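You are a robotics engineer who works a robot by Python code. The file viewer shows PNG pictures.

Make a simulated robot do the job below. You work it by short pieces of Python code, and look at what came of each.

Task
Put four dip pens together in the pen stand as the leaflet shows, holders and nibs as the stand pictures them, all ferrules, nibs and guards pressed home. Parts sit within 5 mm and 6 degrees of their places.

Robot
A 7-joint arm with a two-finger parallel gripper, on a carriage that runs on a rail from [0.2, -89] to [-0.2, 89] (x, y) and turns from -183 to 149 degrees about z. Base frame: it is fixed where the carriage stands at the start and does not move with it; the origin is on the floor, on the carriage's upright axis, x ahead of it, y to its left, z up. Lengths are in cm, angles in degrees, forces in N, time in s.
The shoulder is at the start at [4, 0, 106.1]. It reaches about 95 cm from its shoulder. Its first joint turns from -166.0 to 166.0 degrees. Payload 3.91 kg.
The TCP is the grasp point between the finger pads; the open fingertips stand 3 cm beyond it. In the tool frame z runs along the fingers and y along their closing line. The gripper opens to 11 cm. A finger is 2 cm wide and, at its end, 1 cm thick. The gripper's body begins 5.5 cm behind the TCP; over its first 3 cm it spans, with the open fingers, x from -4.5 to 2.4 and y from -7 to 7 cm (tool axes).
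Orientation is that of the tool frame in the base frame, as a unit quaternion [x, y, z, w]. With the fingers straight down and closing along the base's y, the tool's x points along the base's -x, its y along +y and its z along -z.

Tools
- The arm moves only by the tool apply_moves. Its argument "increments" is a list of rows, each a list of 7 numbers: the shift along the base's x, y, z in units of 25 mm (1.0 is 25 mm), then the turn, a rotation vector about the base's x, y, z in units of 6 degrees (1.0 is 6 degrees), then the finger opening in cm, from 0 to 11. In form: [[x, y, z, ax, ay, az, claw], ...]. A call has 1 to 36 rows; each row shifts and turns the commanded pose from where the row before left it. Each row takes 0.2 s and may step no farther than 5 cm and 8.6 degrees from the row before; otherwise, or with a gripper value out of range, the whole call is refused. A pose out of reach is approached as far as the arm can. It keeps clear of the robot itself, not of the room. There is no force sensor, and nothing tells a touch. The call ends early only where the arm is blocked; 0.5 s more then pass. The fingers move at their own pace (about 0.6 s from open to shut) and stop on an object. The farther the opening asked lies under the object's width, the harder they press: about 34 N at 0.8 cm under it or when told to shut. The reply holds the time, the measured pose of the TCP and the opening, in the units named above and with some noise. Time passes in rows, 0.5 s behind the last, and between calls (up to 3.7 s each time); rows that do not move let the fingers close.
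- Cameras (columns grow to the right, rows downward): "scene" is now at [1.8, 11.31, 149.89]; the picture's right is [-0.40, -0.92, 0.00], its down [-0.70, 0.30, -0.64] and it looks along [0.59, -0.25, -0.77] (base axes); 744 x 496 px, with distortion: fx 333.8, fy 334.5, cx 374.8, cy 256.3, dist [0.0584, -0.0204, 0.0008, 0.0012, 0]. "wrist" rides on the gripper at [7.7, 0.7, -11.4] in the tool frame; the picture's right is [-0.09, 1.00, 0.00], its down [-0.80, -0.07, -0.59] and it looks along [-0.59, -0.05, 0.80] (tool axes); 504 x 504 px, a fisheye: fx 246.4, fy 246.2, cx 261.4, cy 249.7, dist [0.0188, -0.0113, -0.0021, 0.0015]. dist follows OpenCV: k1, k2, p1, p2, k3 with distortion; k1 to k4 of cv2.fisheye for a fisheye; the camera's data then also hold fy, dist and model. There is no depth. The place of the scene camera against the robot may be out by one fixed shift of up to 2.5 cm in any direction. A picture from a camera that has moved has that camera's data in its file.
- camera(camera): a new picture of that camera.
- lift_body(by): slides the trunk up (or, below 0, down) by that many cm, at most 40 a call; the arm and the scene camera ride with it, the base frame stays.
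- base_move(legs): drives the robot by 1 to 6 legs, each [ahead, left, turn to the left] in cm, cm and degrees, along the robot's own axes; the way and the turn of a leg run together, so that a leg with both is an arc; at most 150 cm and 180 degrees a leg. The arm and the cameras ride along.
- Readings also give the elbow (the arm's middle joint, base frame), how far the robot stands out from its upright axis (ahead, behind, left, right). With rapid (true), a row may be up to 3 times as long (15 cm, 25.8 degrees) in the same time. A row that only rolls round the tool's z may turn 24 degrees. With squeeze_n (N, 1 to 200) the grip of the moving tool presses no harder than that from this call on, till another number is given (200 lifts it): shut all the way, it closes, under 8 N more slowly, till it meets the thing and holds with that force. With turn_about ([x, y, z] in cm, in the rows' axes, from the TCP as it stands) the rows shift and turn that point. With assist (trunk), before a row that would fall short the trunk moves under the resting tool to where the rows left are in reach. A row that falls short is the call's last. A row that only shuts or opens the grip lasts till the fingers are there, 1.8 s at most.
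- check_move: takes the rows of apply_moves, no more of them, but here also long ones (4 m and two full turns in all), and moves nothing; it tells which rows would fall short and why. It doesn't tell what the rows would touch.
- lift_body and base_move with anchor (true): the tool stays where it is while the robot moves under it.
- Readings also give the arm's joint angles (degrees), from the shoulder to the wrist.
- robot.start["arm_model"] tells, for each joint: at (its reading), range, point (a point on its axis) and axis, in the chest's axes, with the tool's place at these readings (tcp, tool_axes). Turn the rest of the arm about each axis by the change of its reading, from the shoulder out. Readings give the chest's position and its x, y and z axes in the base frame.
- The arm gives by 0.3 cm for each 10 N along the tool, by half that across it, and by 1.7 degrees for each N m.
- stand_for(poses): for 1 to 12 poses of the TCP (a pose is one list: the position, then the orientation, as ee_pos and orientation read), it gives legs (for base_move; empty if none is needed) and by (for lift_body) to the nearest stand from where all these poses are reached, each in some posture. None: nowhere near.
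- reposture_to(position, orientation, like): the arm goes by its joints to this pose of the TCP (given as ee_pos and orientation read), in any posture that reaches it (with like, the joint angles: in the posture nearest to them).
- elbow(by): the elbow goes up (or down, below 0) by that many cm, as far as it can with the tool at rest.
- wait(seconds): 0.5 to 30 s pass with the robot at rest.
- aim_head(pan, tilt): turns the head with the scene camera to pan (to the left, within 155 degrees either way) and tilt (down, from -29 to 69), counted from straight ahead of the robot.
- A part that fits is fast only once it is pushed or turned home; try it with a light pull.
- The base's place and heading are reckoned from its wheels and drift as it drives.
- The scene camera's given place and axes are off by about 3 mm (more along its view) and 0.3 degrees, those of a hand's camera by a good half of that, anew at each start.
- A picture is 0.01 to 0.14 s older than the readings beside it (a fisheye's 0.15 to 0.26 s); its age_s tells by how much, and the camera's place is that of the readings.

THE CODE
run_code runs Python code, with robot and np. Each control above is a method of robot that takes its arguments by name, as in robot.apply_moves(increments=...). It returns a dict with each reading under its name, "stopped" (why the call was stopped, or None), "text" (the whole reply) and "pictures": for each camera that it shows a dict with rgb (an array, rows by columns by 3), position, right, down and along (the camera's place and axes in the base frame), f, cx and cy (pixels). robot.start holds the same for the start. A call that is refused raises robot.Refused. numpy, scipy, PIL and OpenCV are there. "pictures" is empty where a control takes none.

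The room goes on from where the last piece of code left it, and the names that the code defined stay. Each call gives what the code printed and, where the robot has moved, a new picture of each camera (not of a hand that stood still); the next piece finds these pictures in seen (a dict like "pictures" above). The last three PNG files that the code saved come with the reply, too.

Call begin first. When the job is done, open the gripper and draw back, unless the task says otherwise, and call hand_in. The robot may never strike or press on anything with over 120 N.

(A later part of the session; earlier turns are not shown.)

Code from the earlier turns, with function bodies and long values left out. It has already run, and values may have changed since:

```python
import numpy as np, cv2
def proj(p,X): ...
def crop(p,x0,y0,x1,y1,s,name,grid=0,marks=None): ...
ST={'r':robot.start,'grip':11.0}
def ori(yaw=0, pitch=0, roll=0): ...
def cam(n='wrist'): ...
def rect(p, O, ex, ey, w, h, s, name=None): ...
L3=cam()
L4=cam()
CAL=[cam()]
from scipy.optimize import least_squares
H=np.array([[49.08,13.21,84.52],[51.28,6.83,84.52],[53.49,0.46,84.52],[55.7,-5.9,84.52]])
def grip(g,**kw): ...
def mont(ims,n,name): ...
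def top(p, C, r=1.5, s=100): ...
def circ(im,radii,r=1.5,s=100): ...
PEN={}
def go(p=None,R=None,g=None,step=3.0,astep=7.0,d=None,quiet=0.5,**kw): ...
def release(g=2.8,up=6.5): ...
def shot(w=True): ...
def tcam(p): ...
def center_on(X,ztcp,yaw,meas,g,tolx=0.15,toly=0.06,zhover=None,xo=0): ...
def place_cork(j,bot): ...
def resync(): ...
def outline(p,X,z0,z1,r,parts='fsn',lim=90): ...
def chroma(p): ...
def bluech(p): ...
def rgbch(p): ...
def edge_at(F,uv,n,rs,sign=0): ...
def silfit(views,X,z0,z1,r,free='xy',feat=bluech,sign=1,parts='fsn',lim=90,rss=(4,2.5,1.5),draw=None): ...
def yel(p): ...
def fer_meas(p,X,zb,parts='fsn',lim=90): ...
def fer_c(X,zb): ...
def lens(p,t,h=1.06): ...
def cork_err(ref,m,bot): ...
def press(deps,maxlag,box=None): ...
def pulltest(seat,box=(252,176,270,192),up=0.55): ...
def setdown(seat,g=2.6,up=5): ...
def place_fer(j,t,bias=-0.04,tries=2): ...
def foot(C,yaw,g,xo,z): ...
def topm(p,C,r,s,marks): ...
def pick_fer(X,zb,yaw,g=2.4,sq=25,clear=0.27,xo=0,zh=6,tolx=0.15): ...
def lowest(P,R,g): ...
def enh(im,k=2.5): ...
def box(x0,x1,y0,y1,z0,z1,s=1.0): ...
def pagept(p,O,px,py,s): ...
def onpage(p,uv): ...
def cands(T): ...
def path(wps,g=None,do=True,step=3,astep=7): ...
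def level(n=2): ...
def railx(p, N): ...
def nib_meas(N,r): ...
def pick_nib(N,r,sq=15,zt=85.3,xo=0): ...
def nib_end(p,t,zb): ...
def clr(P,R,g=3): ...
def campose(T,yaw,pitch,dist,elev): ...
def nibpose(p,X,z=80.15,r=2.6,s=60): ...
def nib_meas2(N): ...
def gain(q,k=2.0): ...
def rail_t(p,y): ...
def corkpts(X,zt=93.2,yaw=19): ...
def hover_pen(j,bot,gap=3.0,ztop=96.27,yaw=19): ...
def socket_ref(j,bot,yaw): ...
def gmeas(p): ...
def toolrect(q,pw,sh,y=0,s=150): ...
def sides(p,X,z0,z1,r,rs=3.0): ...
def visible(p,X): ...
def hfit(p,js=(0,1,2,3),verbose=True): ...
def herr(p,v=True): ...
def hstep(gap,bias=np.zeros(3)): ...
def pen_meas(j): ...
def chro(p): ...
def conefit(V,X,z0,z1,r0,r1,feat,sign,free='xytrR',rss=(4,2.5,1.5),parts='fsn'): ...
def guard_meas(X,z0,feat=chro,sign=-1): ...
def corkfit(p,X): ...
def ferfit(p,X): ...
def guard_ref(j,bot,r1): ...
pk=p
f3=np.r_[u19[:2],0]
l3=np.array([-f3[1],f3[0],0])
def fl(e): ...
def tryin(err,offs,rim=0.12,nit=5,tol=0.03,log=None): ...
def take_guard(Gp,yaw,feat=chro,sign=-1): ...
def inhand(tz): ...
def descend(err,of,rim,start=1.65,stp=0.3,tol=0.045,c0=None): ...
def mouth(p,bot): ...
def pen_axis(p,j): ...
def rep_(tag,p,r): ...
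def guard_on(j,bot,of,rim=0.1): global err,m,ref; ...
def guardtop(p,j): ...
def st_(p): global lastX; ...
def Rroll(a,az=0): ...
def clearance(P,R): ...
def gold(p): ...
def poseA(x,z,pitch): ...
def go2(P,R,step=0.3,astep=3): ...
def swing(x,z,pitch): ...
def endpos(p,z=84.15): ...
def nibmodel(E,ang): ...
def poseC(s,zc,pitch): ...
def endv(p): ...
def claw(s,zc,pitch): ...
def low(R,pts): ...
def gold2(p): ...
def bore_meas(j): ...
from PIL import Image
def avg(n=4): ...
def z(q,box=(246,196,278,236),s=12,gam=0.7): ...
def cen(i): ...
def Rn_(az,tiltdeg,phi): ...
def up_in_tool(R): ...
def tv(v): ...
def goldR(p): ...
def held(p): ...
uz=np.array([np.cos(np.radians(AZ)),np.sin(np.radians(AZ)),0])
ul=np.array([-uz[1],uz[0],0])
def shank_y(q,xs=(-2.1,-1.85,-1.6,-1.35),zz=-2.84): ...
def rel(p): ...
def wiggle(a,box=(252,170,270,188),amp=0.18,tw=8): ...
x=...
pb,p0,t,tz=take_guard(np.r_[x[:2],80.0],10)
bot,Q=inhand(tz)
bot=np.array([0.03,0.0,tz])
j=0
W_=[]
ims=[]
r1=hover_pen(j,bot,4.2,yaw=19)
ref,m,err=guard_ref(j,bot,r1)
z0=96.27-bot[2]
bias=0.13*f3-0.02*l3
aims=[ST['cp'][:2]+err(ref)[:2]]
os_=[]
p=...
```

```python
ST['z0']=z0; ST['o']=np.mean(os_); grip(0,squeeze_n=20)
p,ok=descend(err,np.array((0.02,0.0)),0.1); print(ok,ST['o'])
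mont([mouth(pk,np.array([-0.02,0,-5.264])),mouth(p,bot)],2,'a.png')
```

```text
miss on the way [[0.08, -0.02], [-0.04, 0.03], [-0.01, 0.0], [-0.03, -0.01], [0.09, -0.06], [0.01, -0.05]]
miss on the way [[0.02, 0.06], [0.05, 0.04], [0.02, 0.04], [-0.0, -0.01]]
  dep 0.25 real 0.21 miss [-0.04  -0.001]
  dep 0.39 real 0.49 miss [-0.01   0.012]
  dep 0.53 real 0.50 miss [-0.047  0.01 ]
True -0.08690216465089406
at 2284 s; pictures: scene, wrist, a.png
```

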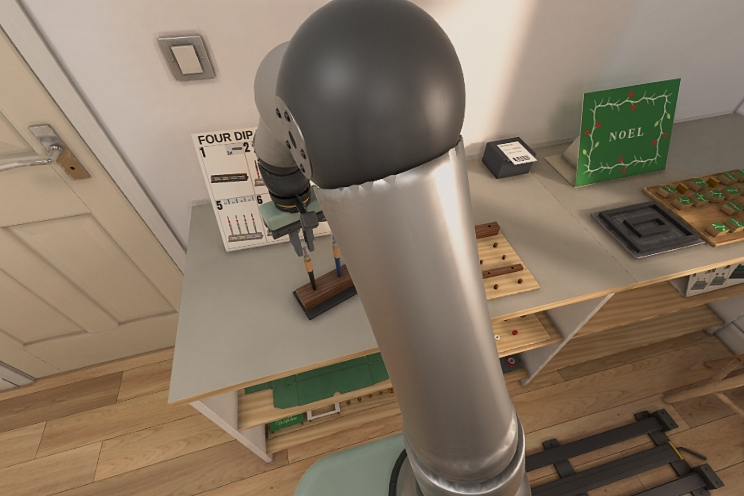

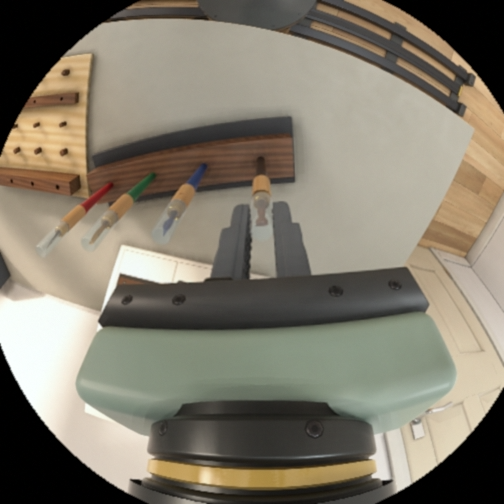

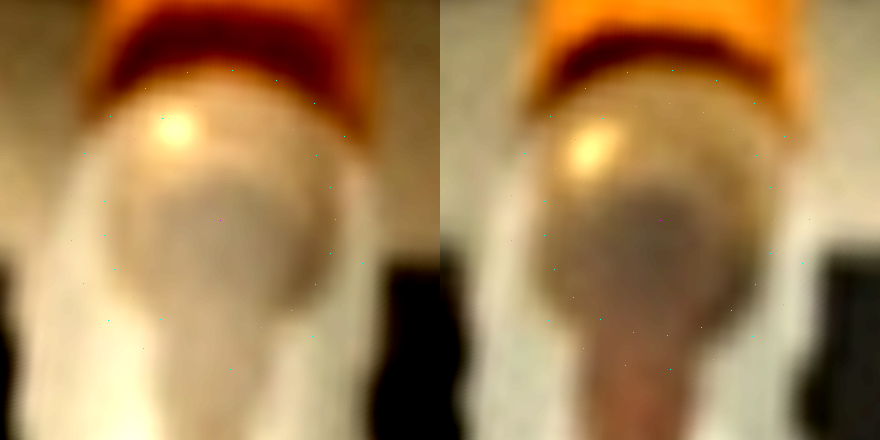

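```python
P=press((0.7,0.88,1.0,1.1,1.2,1.3,1.42,1.55,1.68,1.8),0.46)
seat=np.mean([ST['z0']-q['pt'][2] for q in P[-3:]]); print('seat',seat)
a,b,s=pulltest(seat,(252,170,270,188),up=0.9)
mont([np.array(crop(q,243,160,279,250,7,None)) for q in (P[3],P[-3],P[-1],a,b)],5,'a.png')
if abs(s[1])<1.2: w=wiggle(a)
```

```text
dep 0.70 real 0.72 lag -0.02 xy [ 0.01 -0.07] [-0.06  0.36] w 1.37
dep 0.88 real 0.89 lag -0.01 xy [ 0.07 -0.  ] [-0.11  0.45] w 1.37
dep 1.00 real 1.00 lag -0.00 xy [0.04 0.01] [-0.1  0.4] w 1.37
dep 1.10 real 1.19 lag -0.09 xy [ 0.   -0.04] [-0.2   0.45] w 1.37
dep 1.20 real 1.22 lag -0.02 xy [0.01 0.03] [-0.05  0.44] w 1.37
dep 1.30 real 1.21 lag 0.09 xy [0.03 0.02] [0.05 0.38] w 1.37
dep 1.42 real 1.21 lag 0.21 xy [0.05 0.01] [0.06 0.36] w 1.37
dep 1.55 real 1.22 lag 0.33 xy [ 0.07 -0.01] [0.06 0.39] w 1.37
dep 1.68 real 1.26 lag 0.42 xy [-0.01  0.01] [-0.    0.43] w 1.37
dep 1.80 real 1.27 lag 0.53 xy [ 0.07 -0.09] [0.06 0.43] w 1.37
seat 1.2479230823174465
pull: rose 0.85 shift of holder in picture (-0.2, -0.2, 0.98)
wiggle [(0.0, -0.4, 0.96), (-0.8, 0.0, 0.99), (-0.2, 0.2, 0.98), (0.0, 0.0, 0.99), (-0.2, 0.0, 0.98)]
at 2304 s; pictures: scene, wrist, a.png
```

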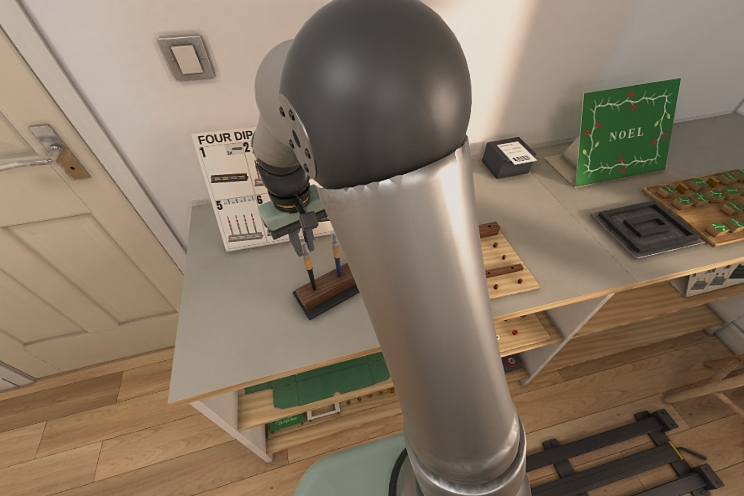

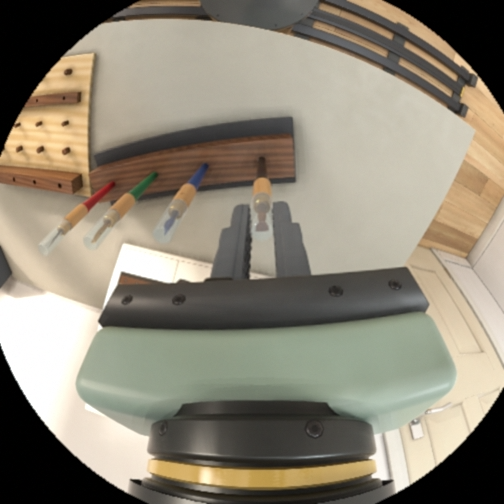

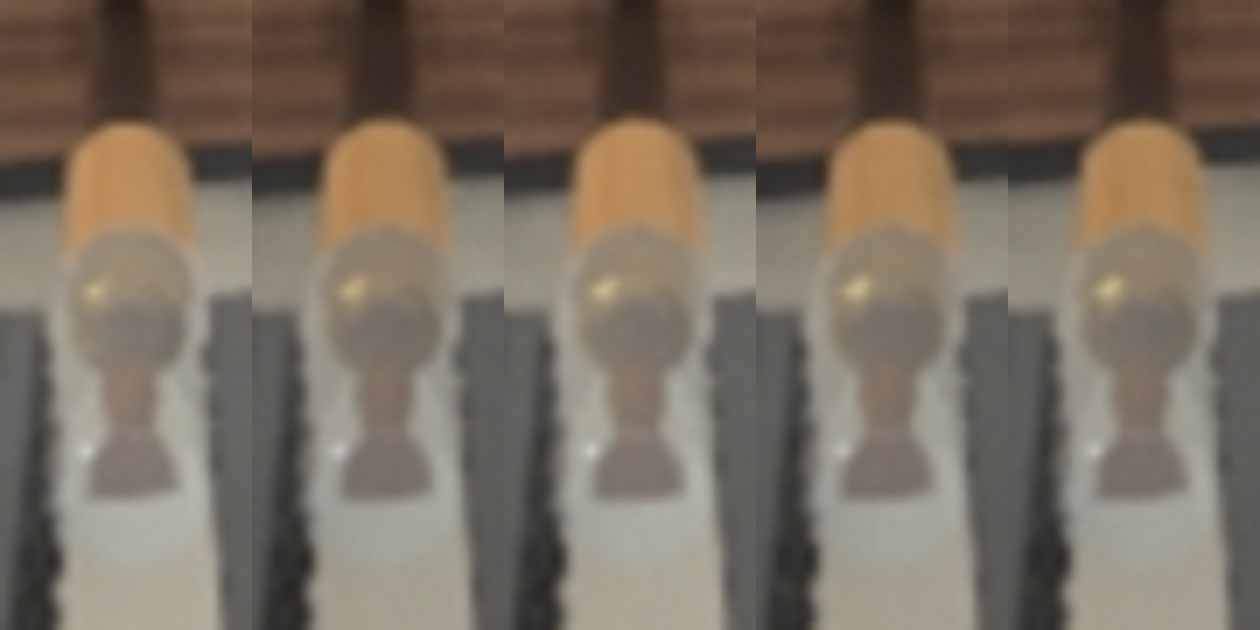

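```python
P=press((0.8,seat+0.1,seat+0.35),0.3)
p=release(3.2,7.5)
Cm=np.r_[(PEN[1][:2]+PEN[2][:2])/2,0]
Pv=Cm-uz*7+[0,0,103]; Pv2=Cm-uz*7+[0,0,99.0]
wps=[([49,6,110],ori(19)),(Pv+[0,0,4],ori(19,25)),(Pv,ori(19,45)),(Pv2,ori(19,50))]
for P_,R_ in wps: print(clearance(np.array(P_),R_).round(1))
ok=path(wps,step=2,astep=5); print(ST['r']['joint angles'])
pv=avg(5)
Image.fromarray(pv['rgb'][40:290,40:480]).resize((1540,875),Image.BICUBIC).rotate(180).save('a.png')
```

```text
dep 0.80 real 0.77 lag 0.03 xy [-0.05  0.02] [0.14 0.08] w 1.37
dep 1.35 real 1.28 lag 0.07 xy [ 0.03 -0.11] [0.14 0.06] w 1.37
dep 1.60 real 1.30 lag 0.30 xy [ 0.04 -0.11] [0.18 0.08] w 1.37
[11.  27.   6.9 22.4]
[17.1 23.9  6.4 19.4]
[17.9 20.2  4.1 15.6]
[17.8 16.3  3.5 11.7]
would fall short: row 4 (row 4: joint 4 at its end (1 is at the shoulder); short by 1.1 cm and 1.0 degrees; the last pose is in reach with the trunk moved by -5.0 cm; with assist the robot looks for a place from which the rows are in reach)
[-25.5, 15.1, -10.8, 103.3, 3.2, 61.9, -5.4]
at 2311 s; pictures: scene, wrist, a.png
```

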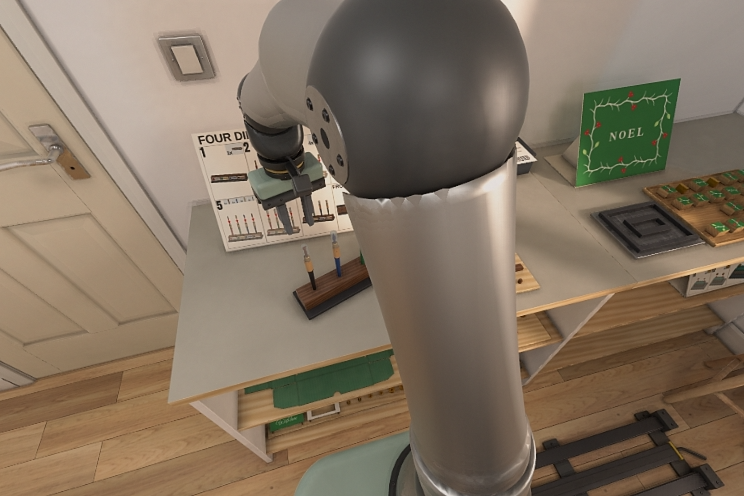

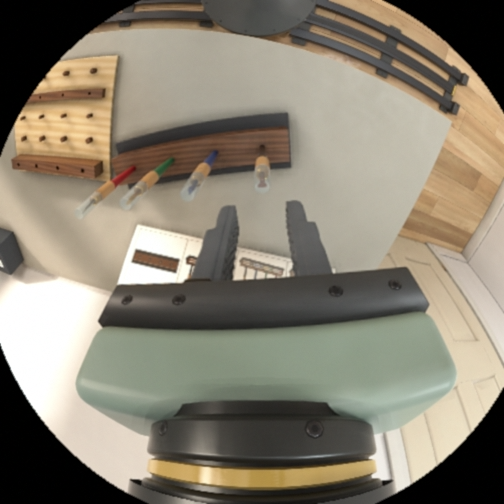

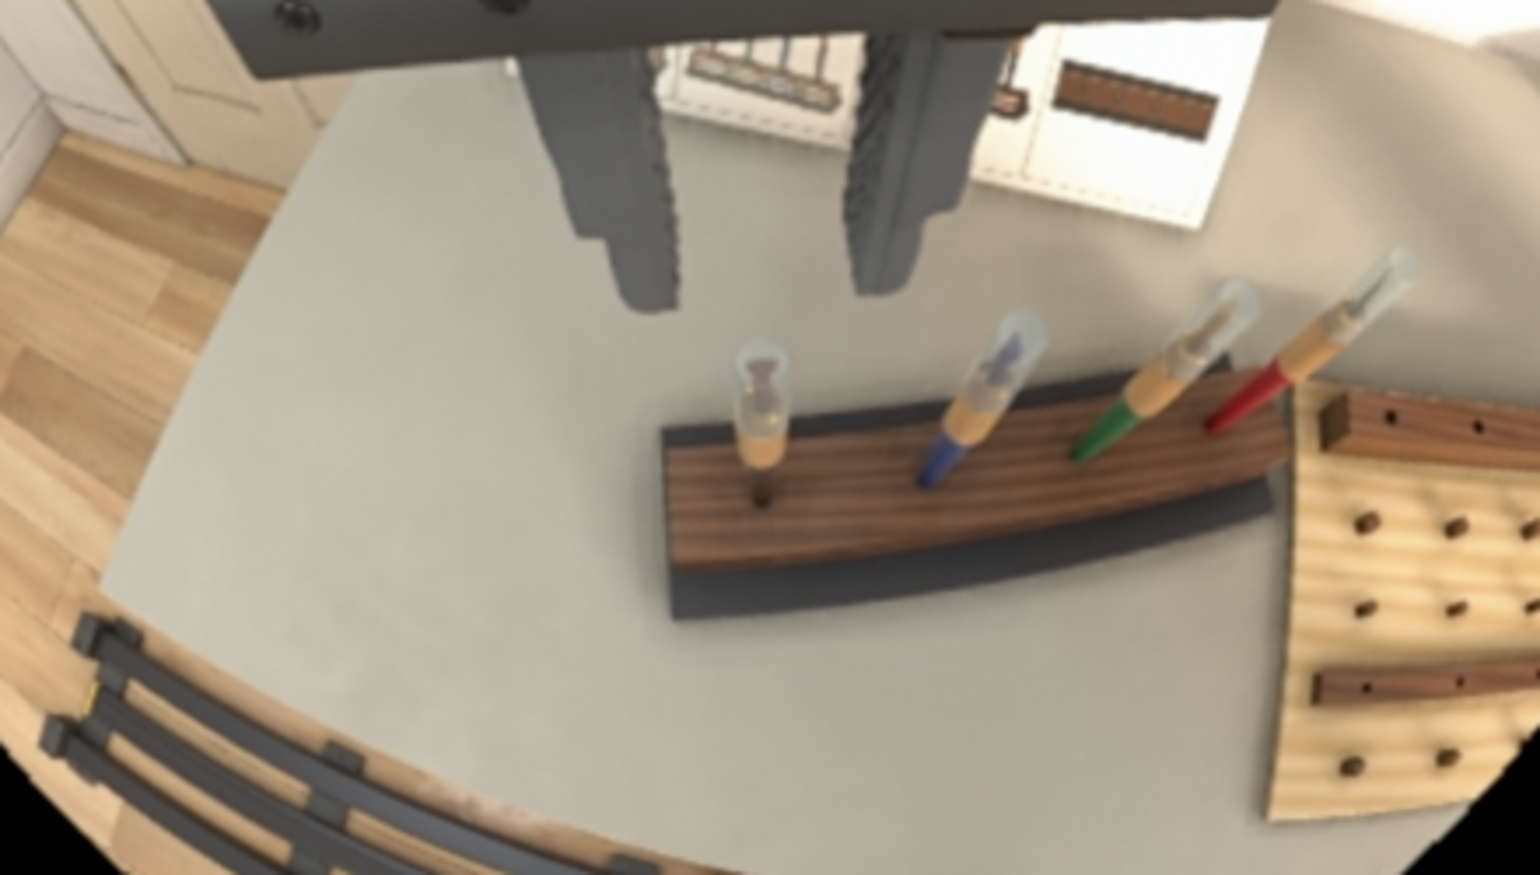

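```python
axs=np.array([-0.336,0.942,0]); nb=np.array([0.942,0.336,0])
A_=[rect(CAL[i],np.array([58.5,-4.9,83])+nb*2.3-axs*5,axs,[0,0,-1],31,6,45) for i in (5,6)]
Image.fromarray(np.vstack(A_)).save('b.png')
ey_=np.array([-0.5,0,-0.866]); O_=np.array([88,38,105])+ey_*15
Image.fromarray(np.hstack([rect(L4,O_,[0,-1,0],ey_,21,17,36),rect(L3,O_+[0,-21,0],[0,-1,0],ey_,23,17,36)])).save('c.png')
Pv=Cm-uz*3+[0,0,104]
wps=[([50,5,110],ori(19)),(Pv+[0,0,4],ori(19,30)),(Pv,ori(19,58))]
for P_,R_ in wps: print(clearance(np.array(P_),R_).round(1))
ok=path(wps,step=2,astep=5); print(ok,ST['r']['joint angles'])
pv=avg(5)
O2=np.r_[PEN[0][:2],101.0]+ul*3
Image.fromarray(rect(pv,O2,-ul,[0,0,-1],26.3,18,52)).save('a.png')
```

```text
[10.  27.   6.8 22.4]
[13.9 24.9  5.3 20.3]
[13.9 20.1  1.9 17. ]
every row is in reach
True [-8.3, 5.9, -14.3, 143.2, 136.6, 32.7, -153.9]
at 2316 s; pictures: scene, wrist, b.png, c.png, a.png
```

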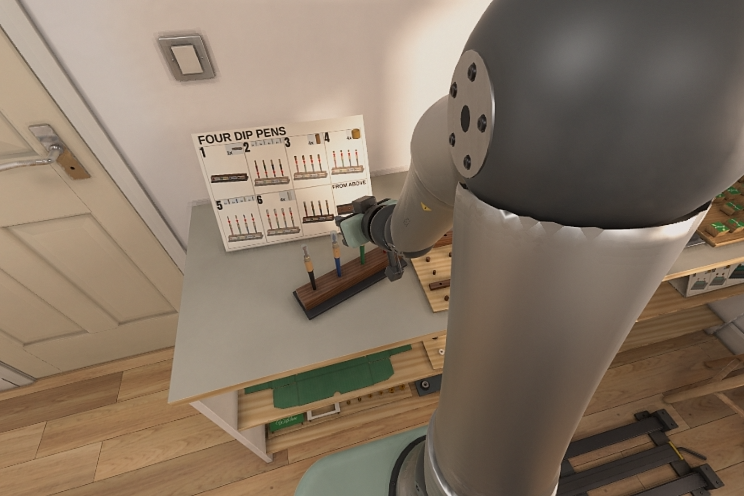

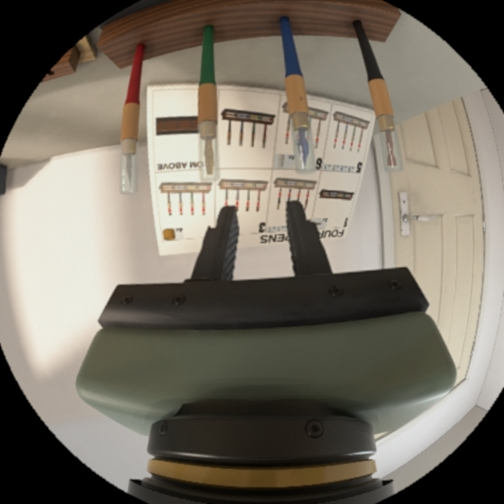

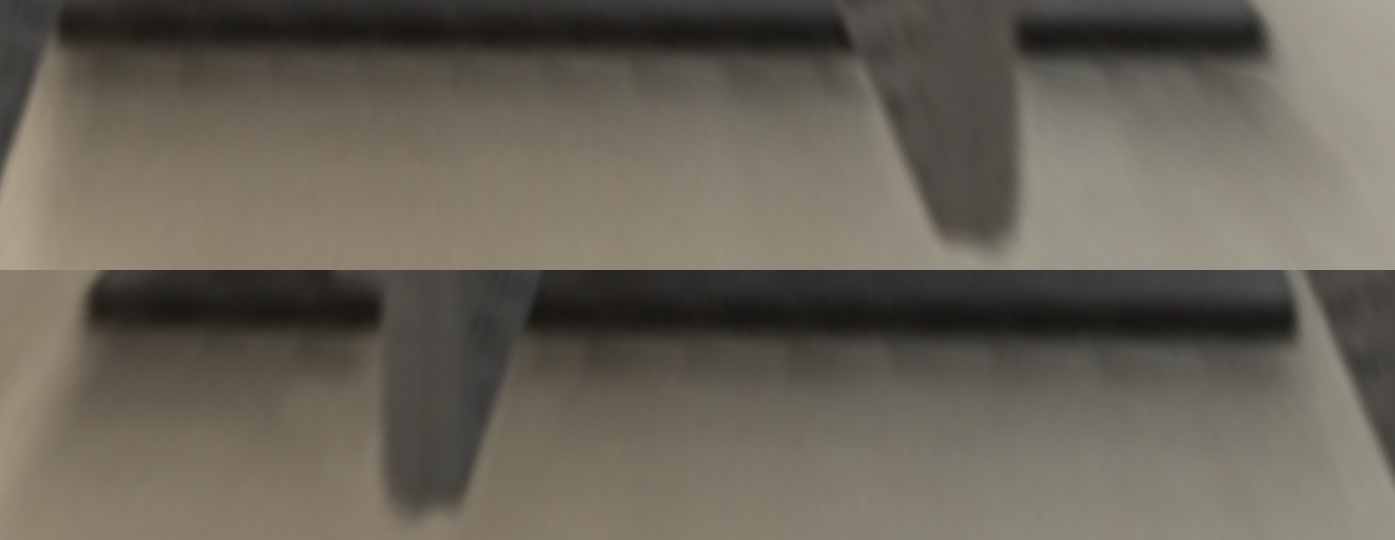

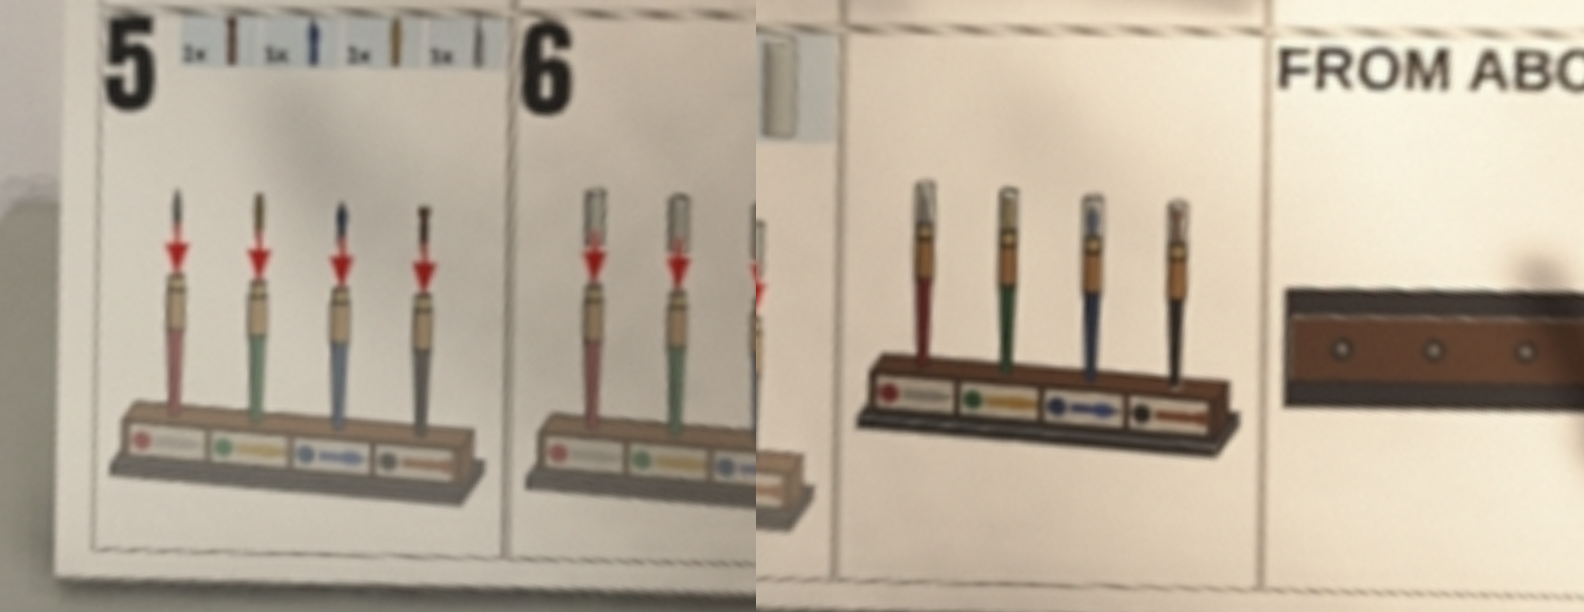

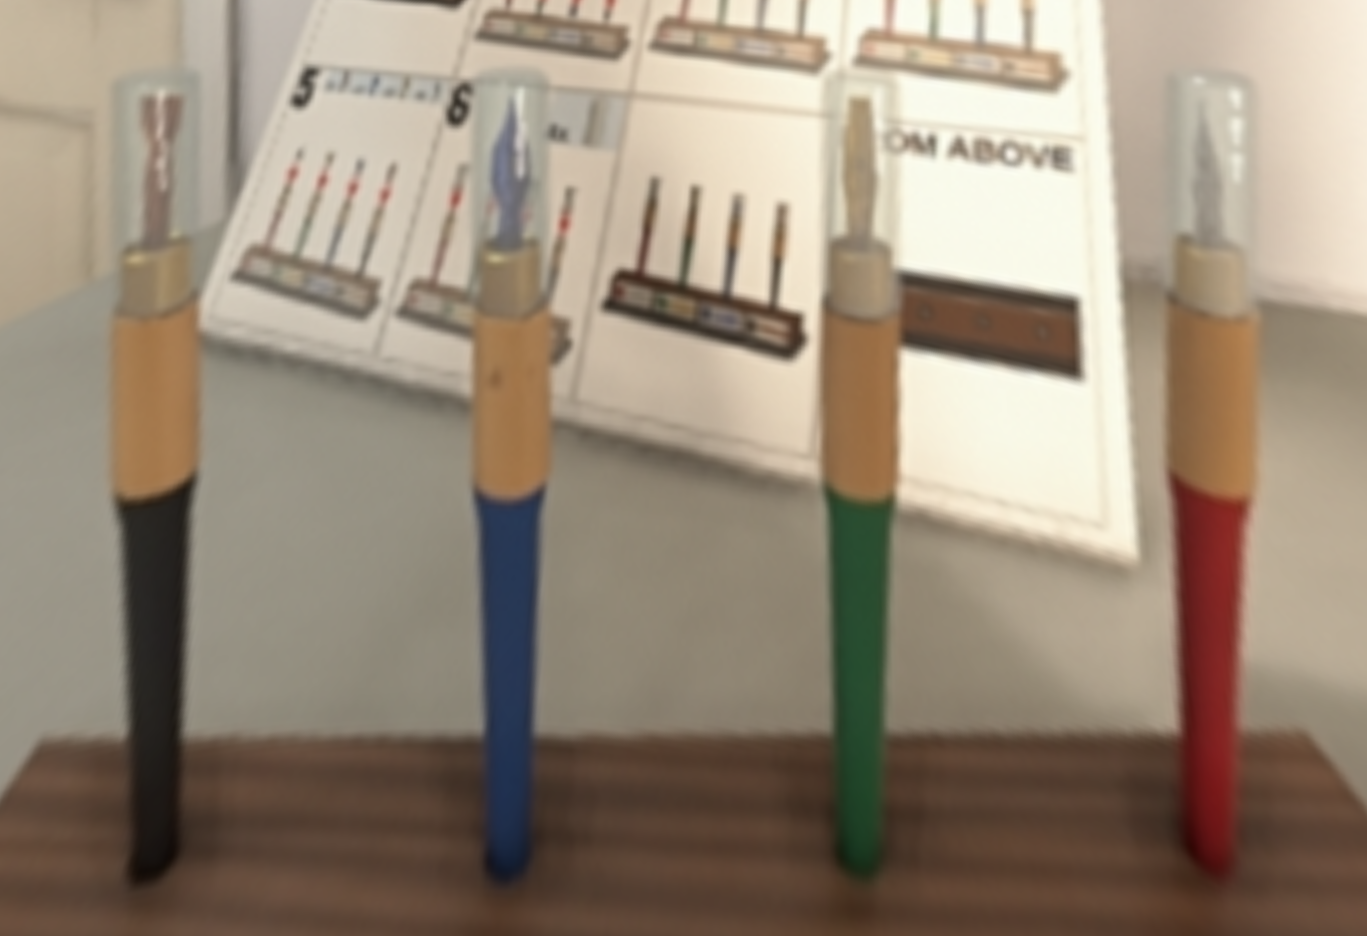

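```python
O3=np.r_[H[3][:2],85.2]+uz*2.2-ul*4.5
Image.fromarray(np.vstack([rect(CAL[i],O3,ul,[0,0,-1],29.3,5,48) for i in (5,6)])).save('b.png')
wps=[(Pv+[0,0,5],ori(19,30)),(Cm+[0,0,108],ori(19))]
assert path(wps,g=5.0,step=2,astep=5)
TF=[]
for yaw,back in ((19,2.0),(55,2.0),(-20,2.0)):
    u=np.array([np.cos(np.radians(yaw)),np.sin(np.radians(yaw)),0]); go(Cm+u*back+[0,0,106.5],ori(yaw),step=2,astep=6); TF.append(avg(2))
for j in range(4):
    Vs=[q for q in TF if visible(q,PEN[j][:2])]; X=PEN[j][:2].copy()
    for rs in (4,2.5,1.5):
        D=[(q,)+sides(q,X,92.3,94.8,0.75,rs) for q in Vs]
        f=lambda y:np.concatenate([((proj(q,np.c_[np.tile(y,(len(F),1)),92.3+F*2.5]+U*0.75)-e)*n).sum(1)*w for q,e,n,U,F,w in D])
        X=least_squares(f,X,loss='soft_l1',f_scale=0.3).x
    d=X-H[j][:2]; print(j,len(Vs),'cork off its hole',d.round(2),'lean %.1f deg'%np.degrees(np.linalg.norm(d)/12.5))
print(ST['r']['joint angles'])
```

```text
every row is in reach
0 3 cork off its hole [0.06 0.15] lean 0.7 deg
1 3 cork off its hole [0.05 0.03] lean 0.3 deg
2 3 cork off its hole [-0.04  0.02] lean 0.2 deg
3 3 cork off its hole [-0.15  0.11] lean 0.9 deg
[-17.8, 21.5, -18.4, 97.3, 7.6, 62.2, 17.0]
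at 2326 s; pictures: scene, wrist, b.png
```

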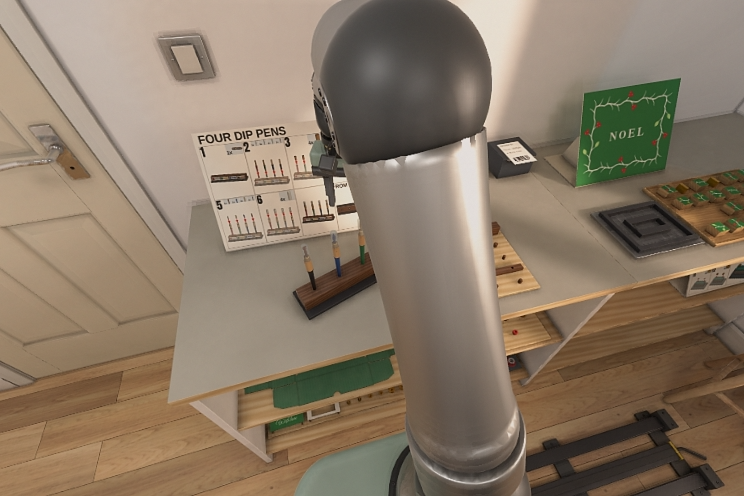

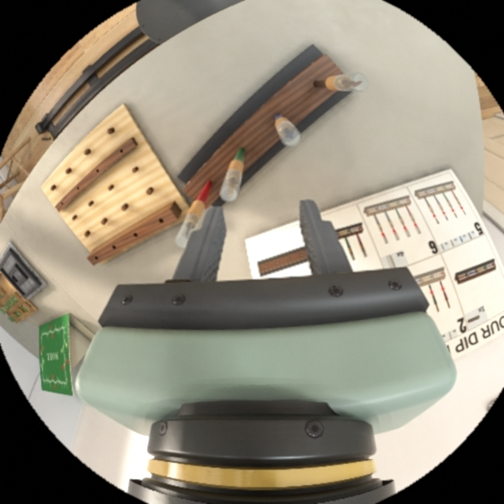

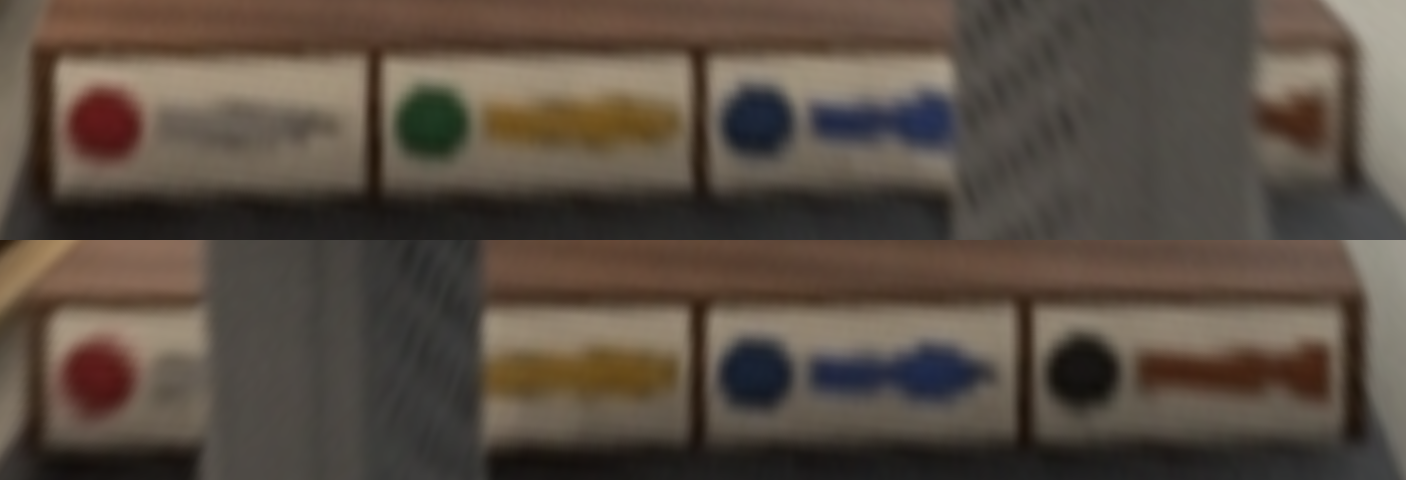

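```python
wps=[([52,3,116],ori(-10)),([40,30,122],ori(10)),([30,42,122],ori(30))]
ok=path(wps,g=8.0,step=3,astep=6); print(ok,ST['r']['joint angles'],ST['r']['elbow'],ST['r']['gripper_width'])
robot.wait(seconds=2); SS=[cam('scene') for k in range(3)]; s=dict(SS[0]); s['rgb']=np.mean([q['rgb'] for q in SS],0).astype(np.uint8)
crop(s,180,110,600,350,3,'a.png')
```

```text
every row is in reach
True [-53.8, 14.7, 5.7, 80.8, -1.5, 84.3, 29.6] [11.76, 10.78, 141.91] 7.98
at 2334 s; pictures: scene, wrist, a.png
```

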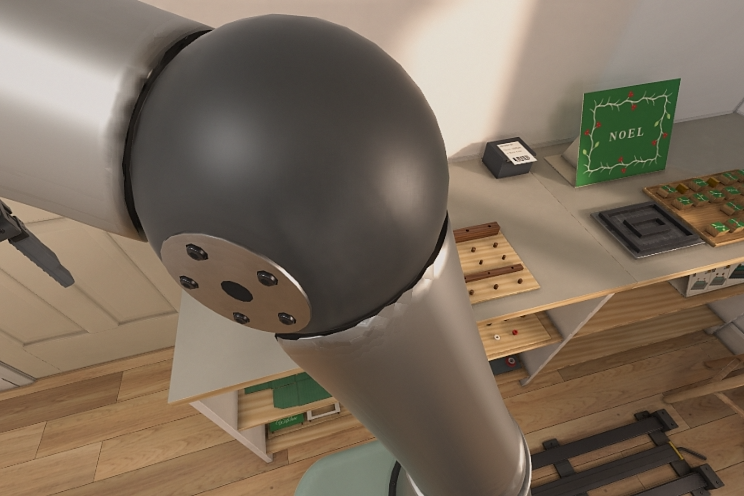

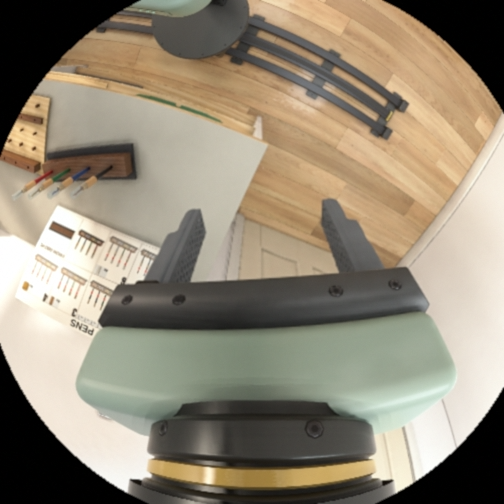

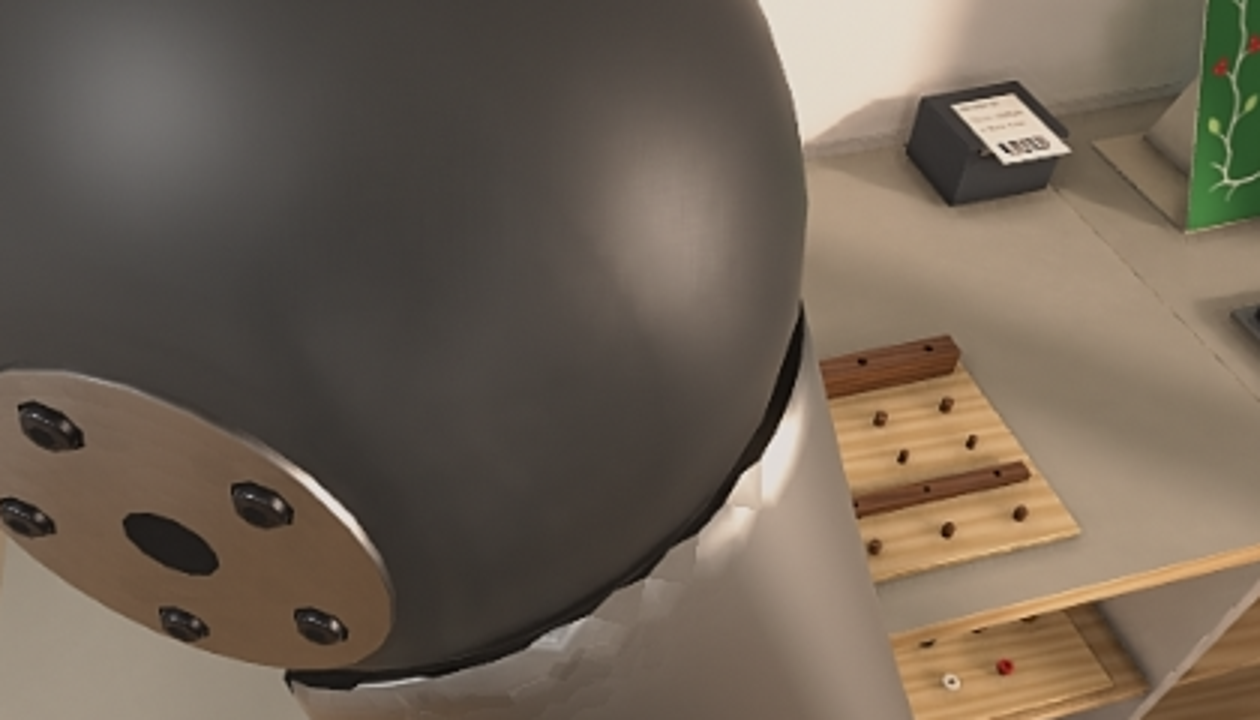

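```python
wps=[([45,20,120],ori(10)),([48,-10,120],ori(-10)),([36,-45,116],ori(-40))]
ok=path(wps,step=3,astep=6); print(ok,ST['r']['joint angles'],ST['r']['elbow'],ST['r']['gripper_width'])
robot.wait(seconds=2); SS=[cam('scene') for k in range(3)]; s=dict(SS[0]); s['rgb']=np.mean([q['rgb'] for q in SS],0).astype(np.uint8)
crop(s,180,110,520,350,4,'a.png')
```

```text
every row is in reach
True [28.6, 28.9, -39.9, 76.1, 18.3, 81.6, -27.4] [21.14, -12.24, 138.06] 7.98
at 2344 s; pictures: scene, wrist, a.png
```

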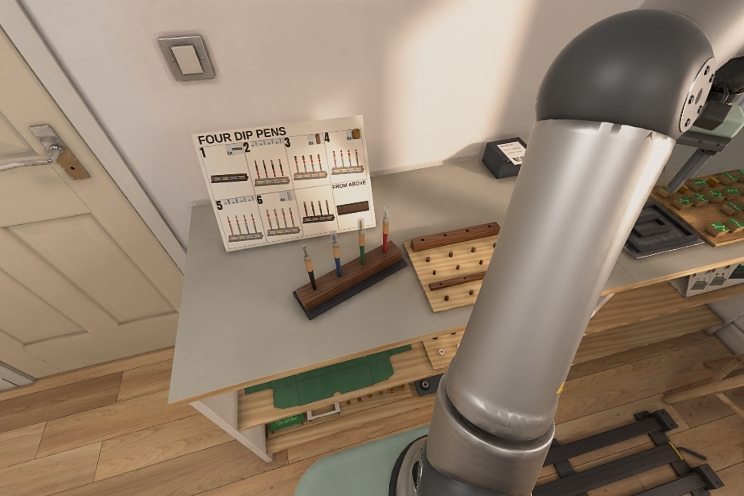

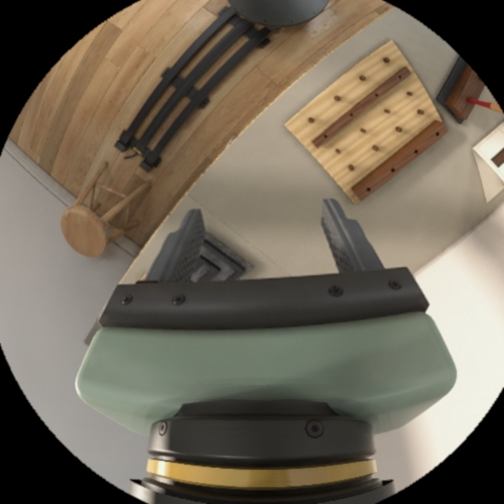

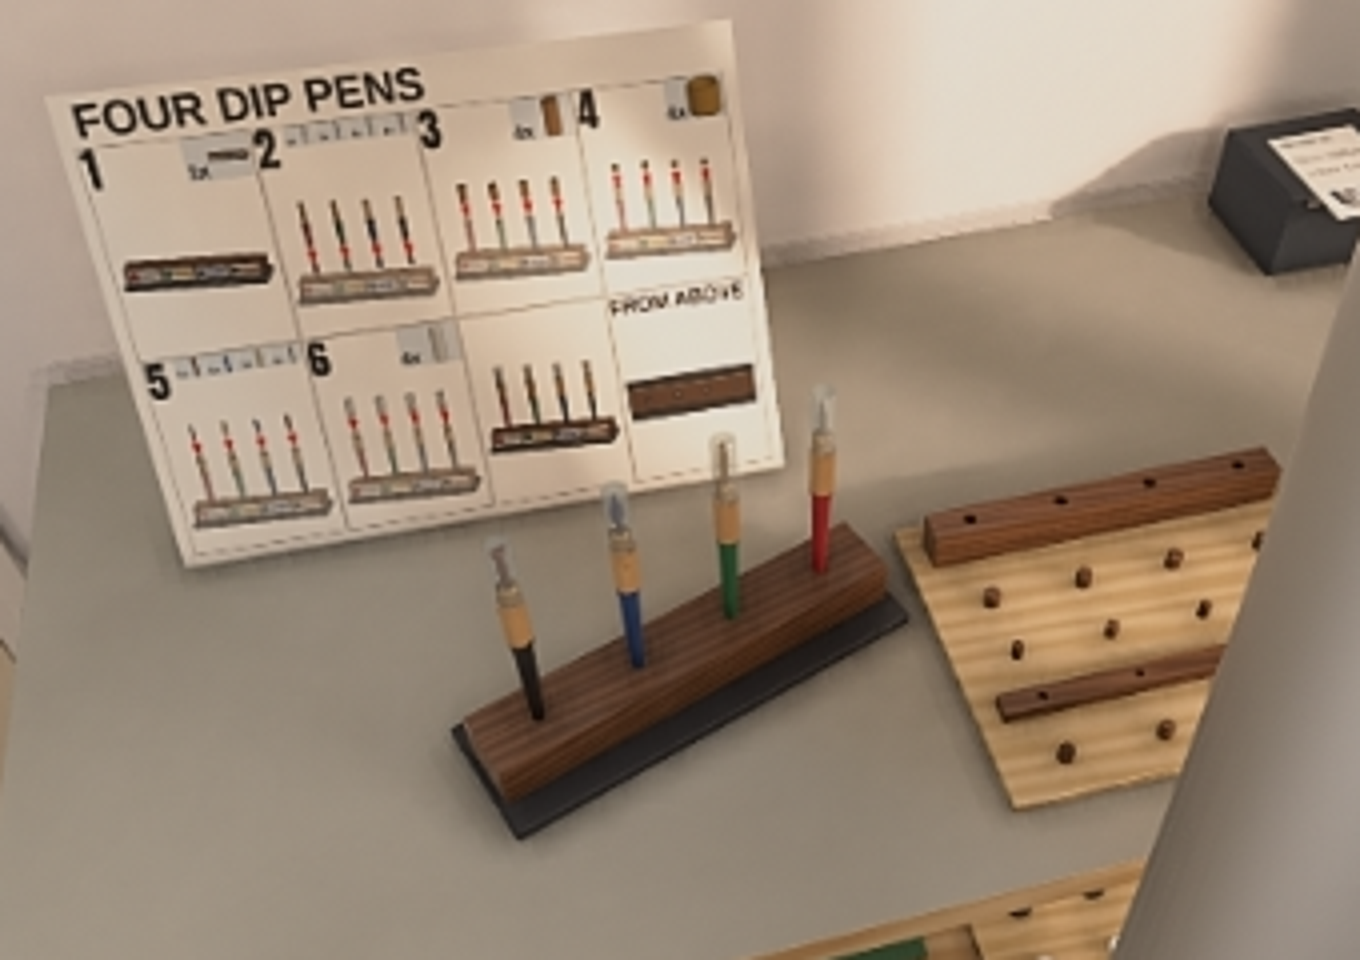

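Request:
hand_in()

```text
Handed in.
```

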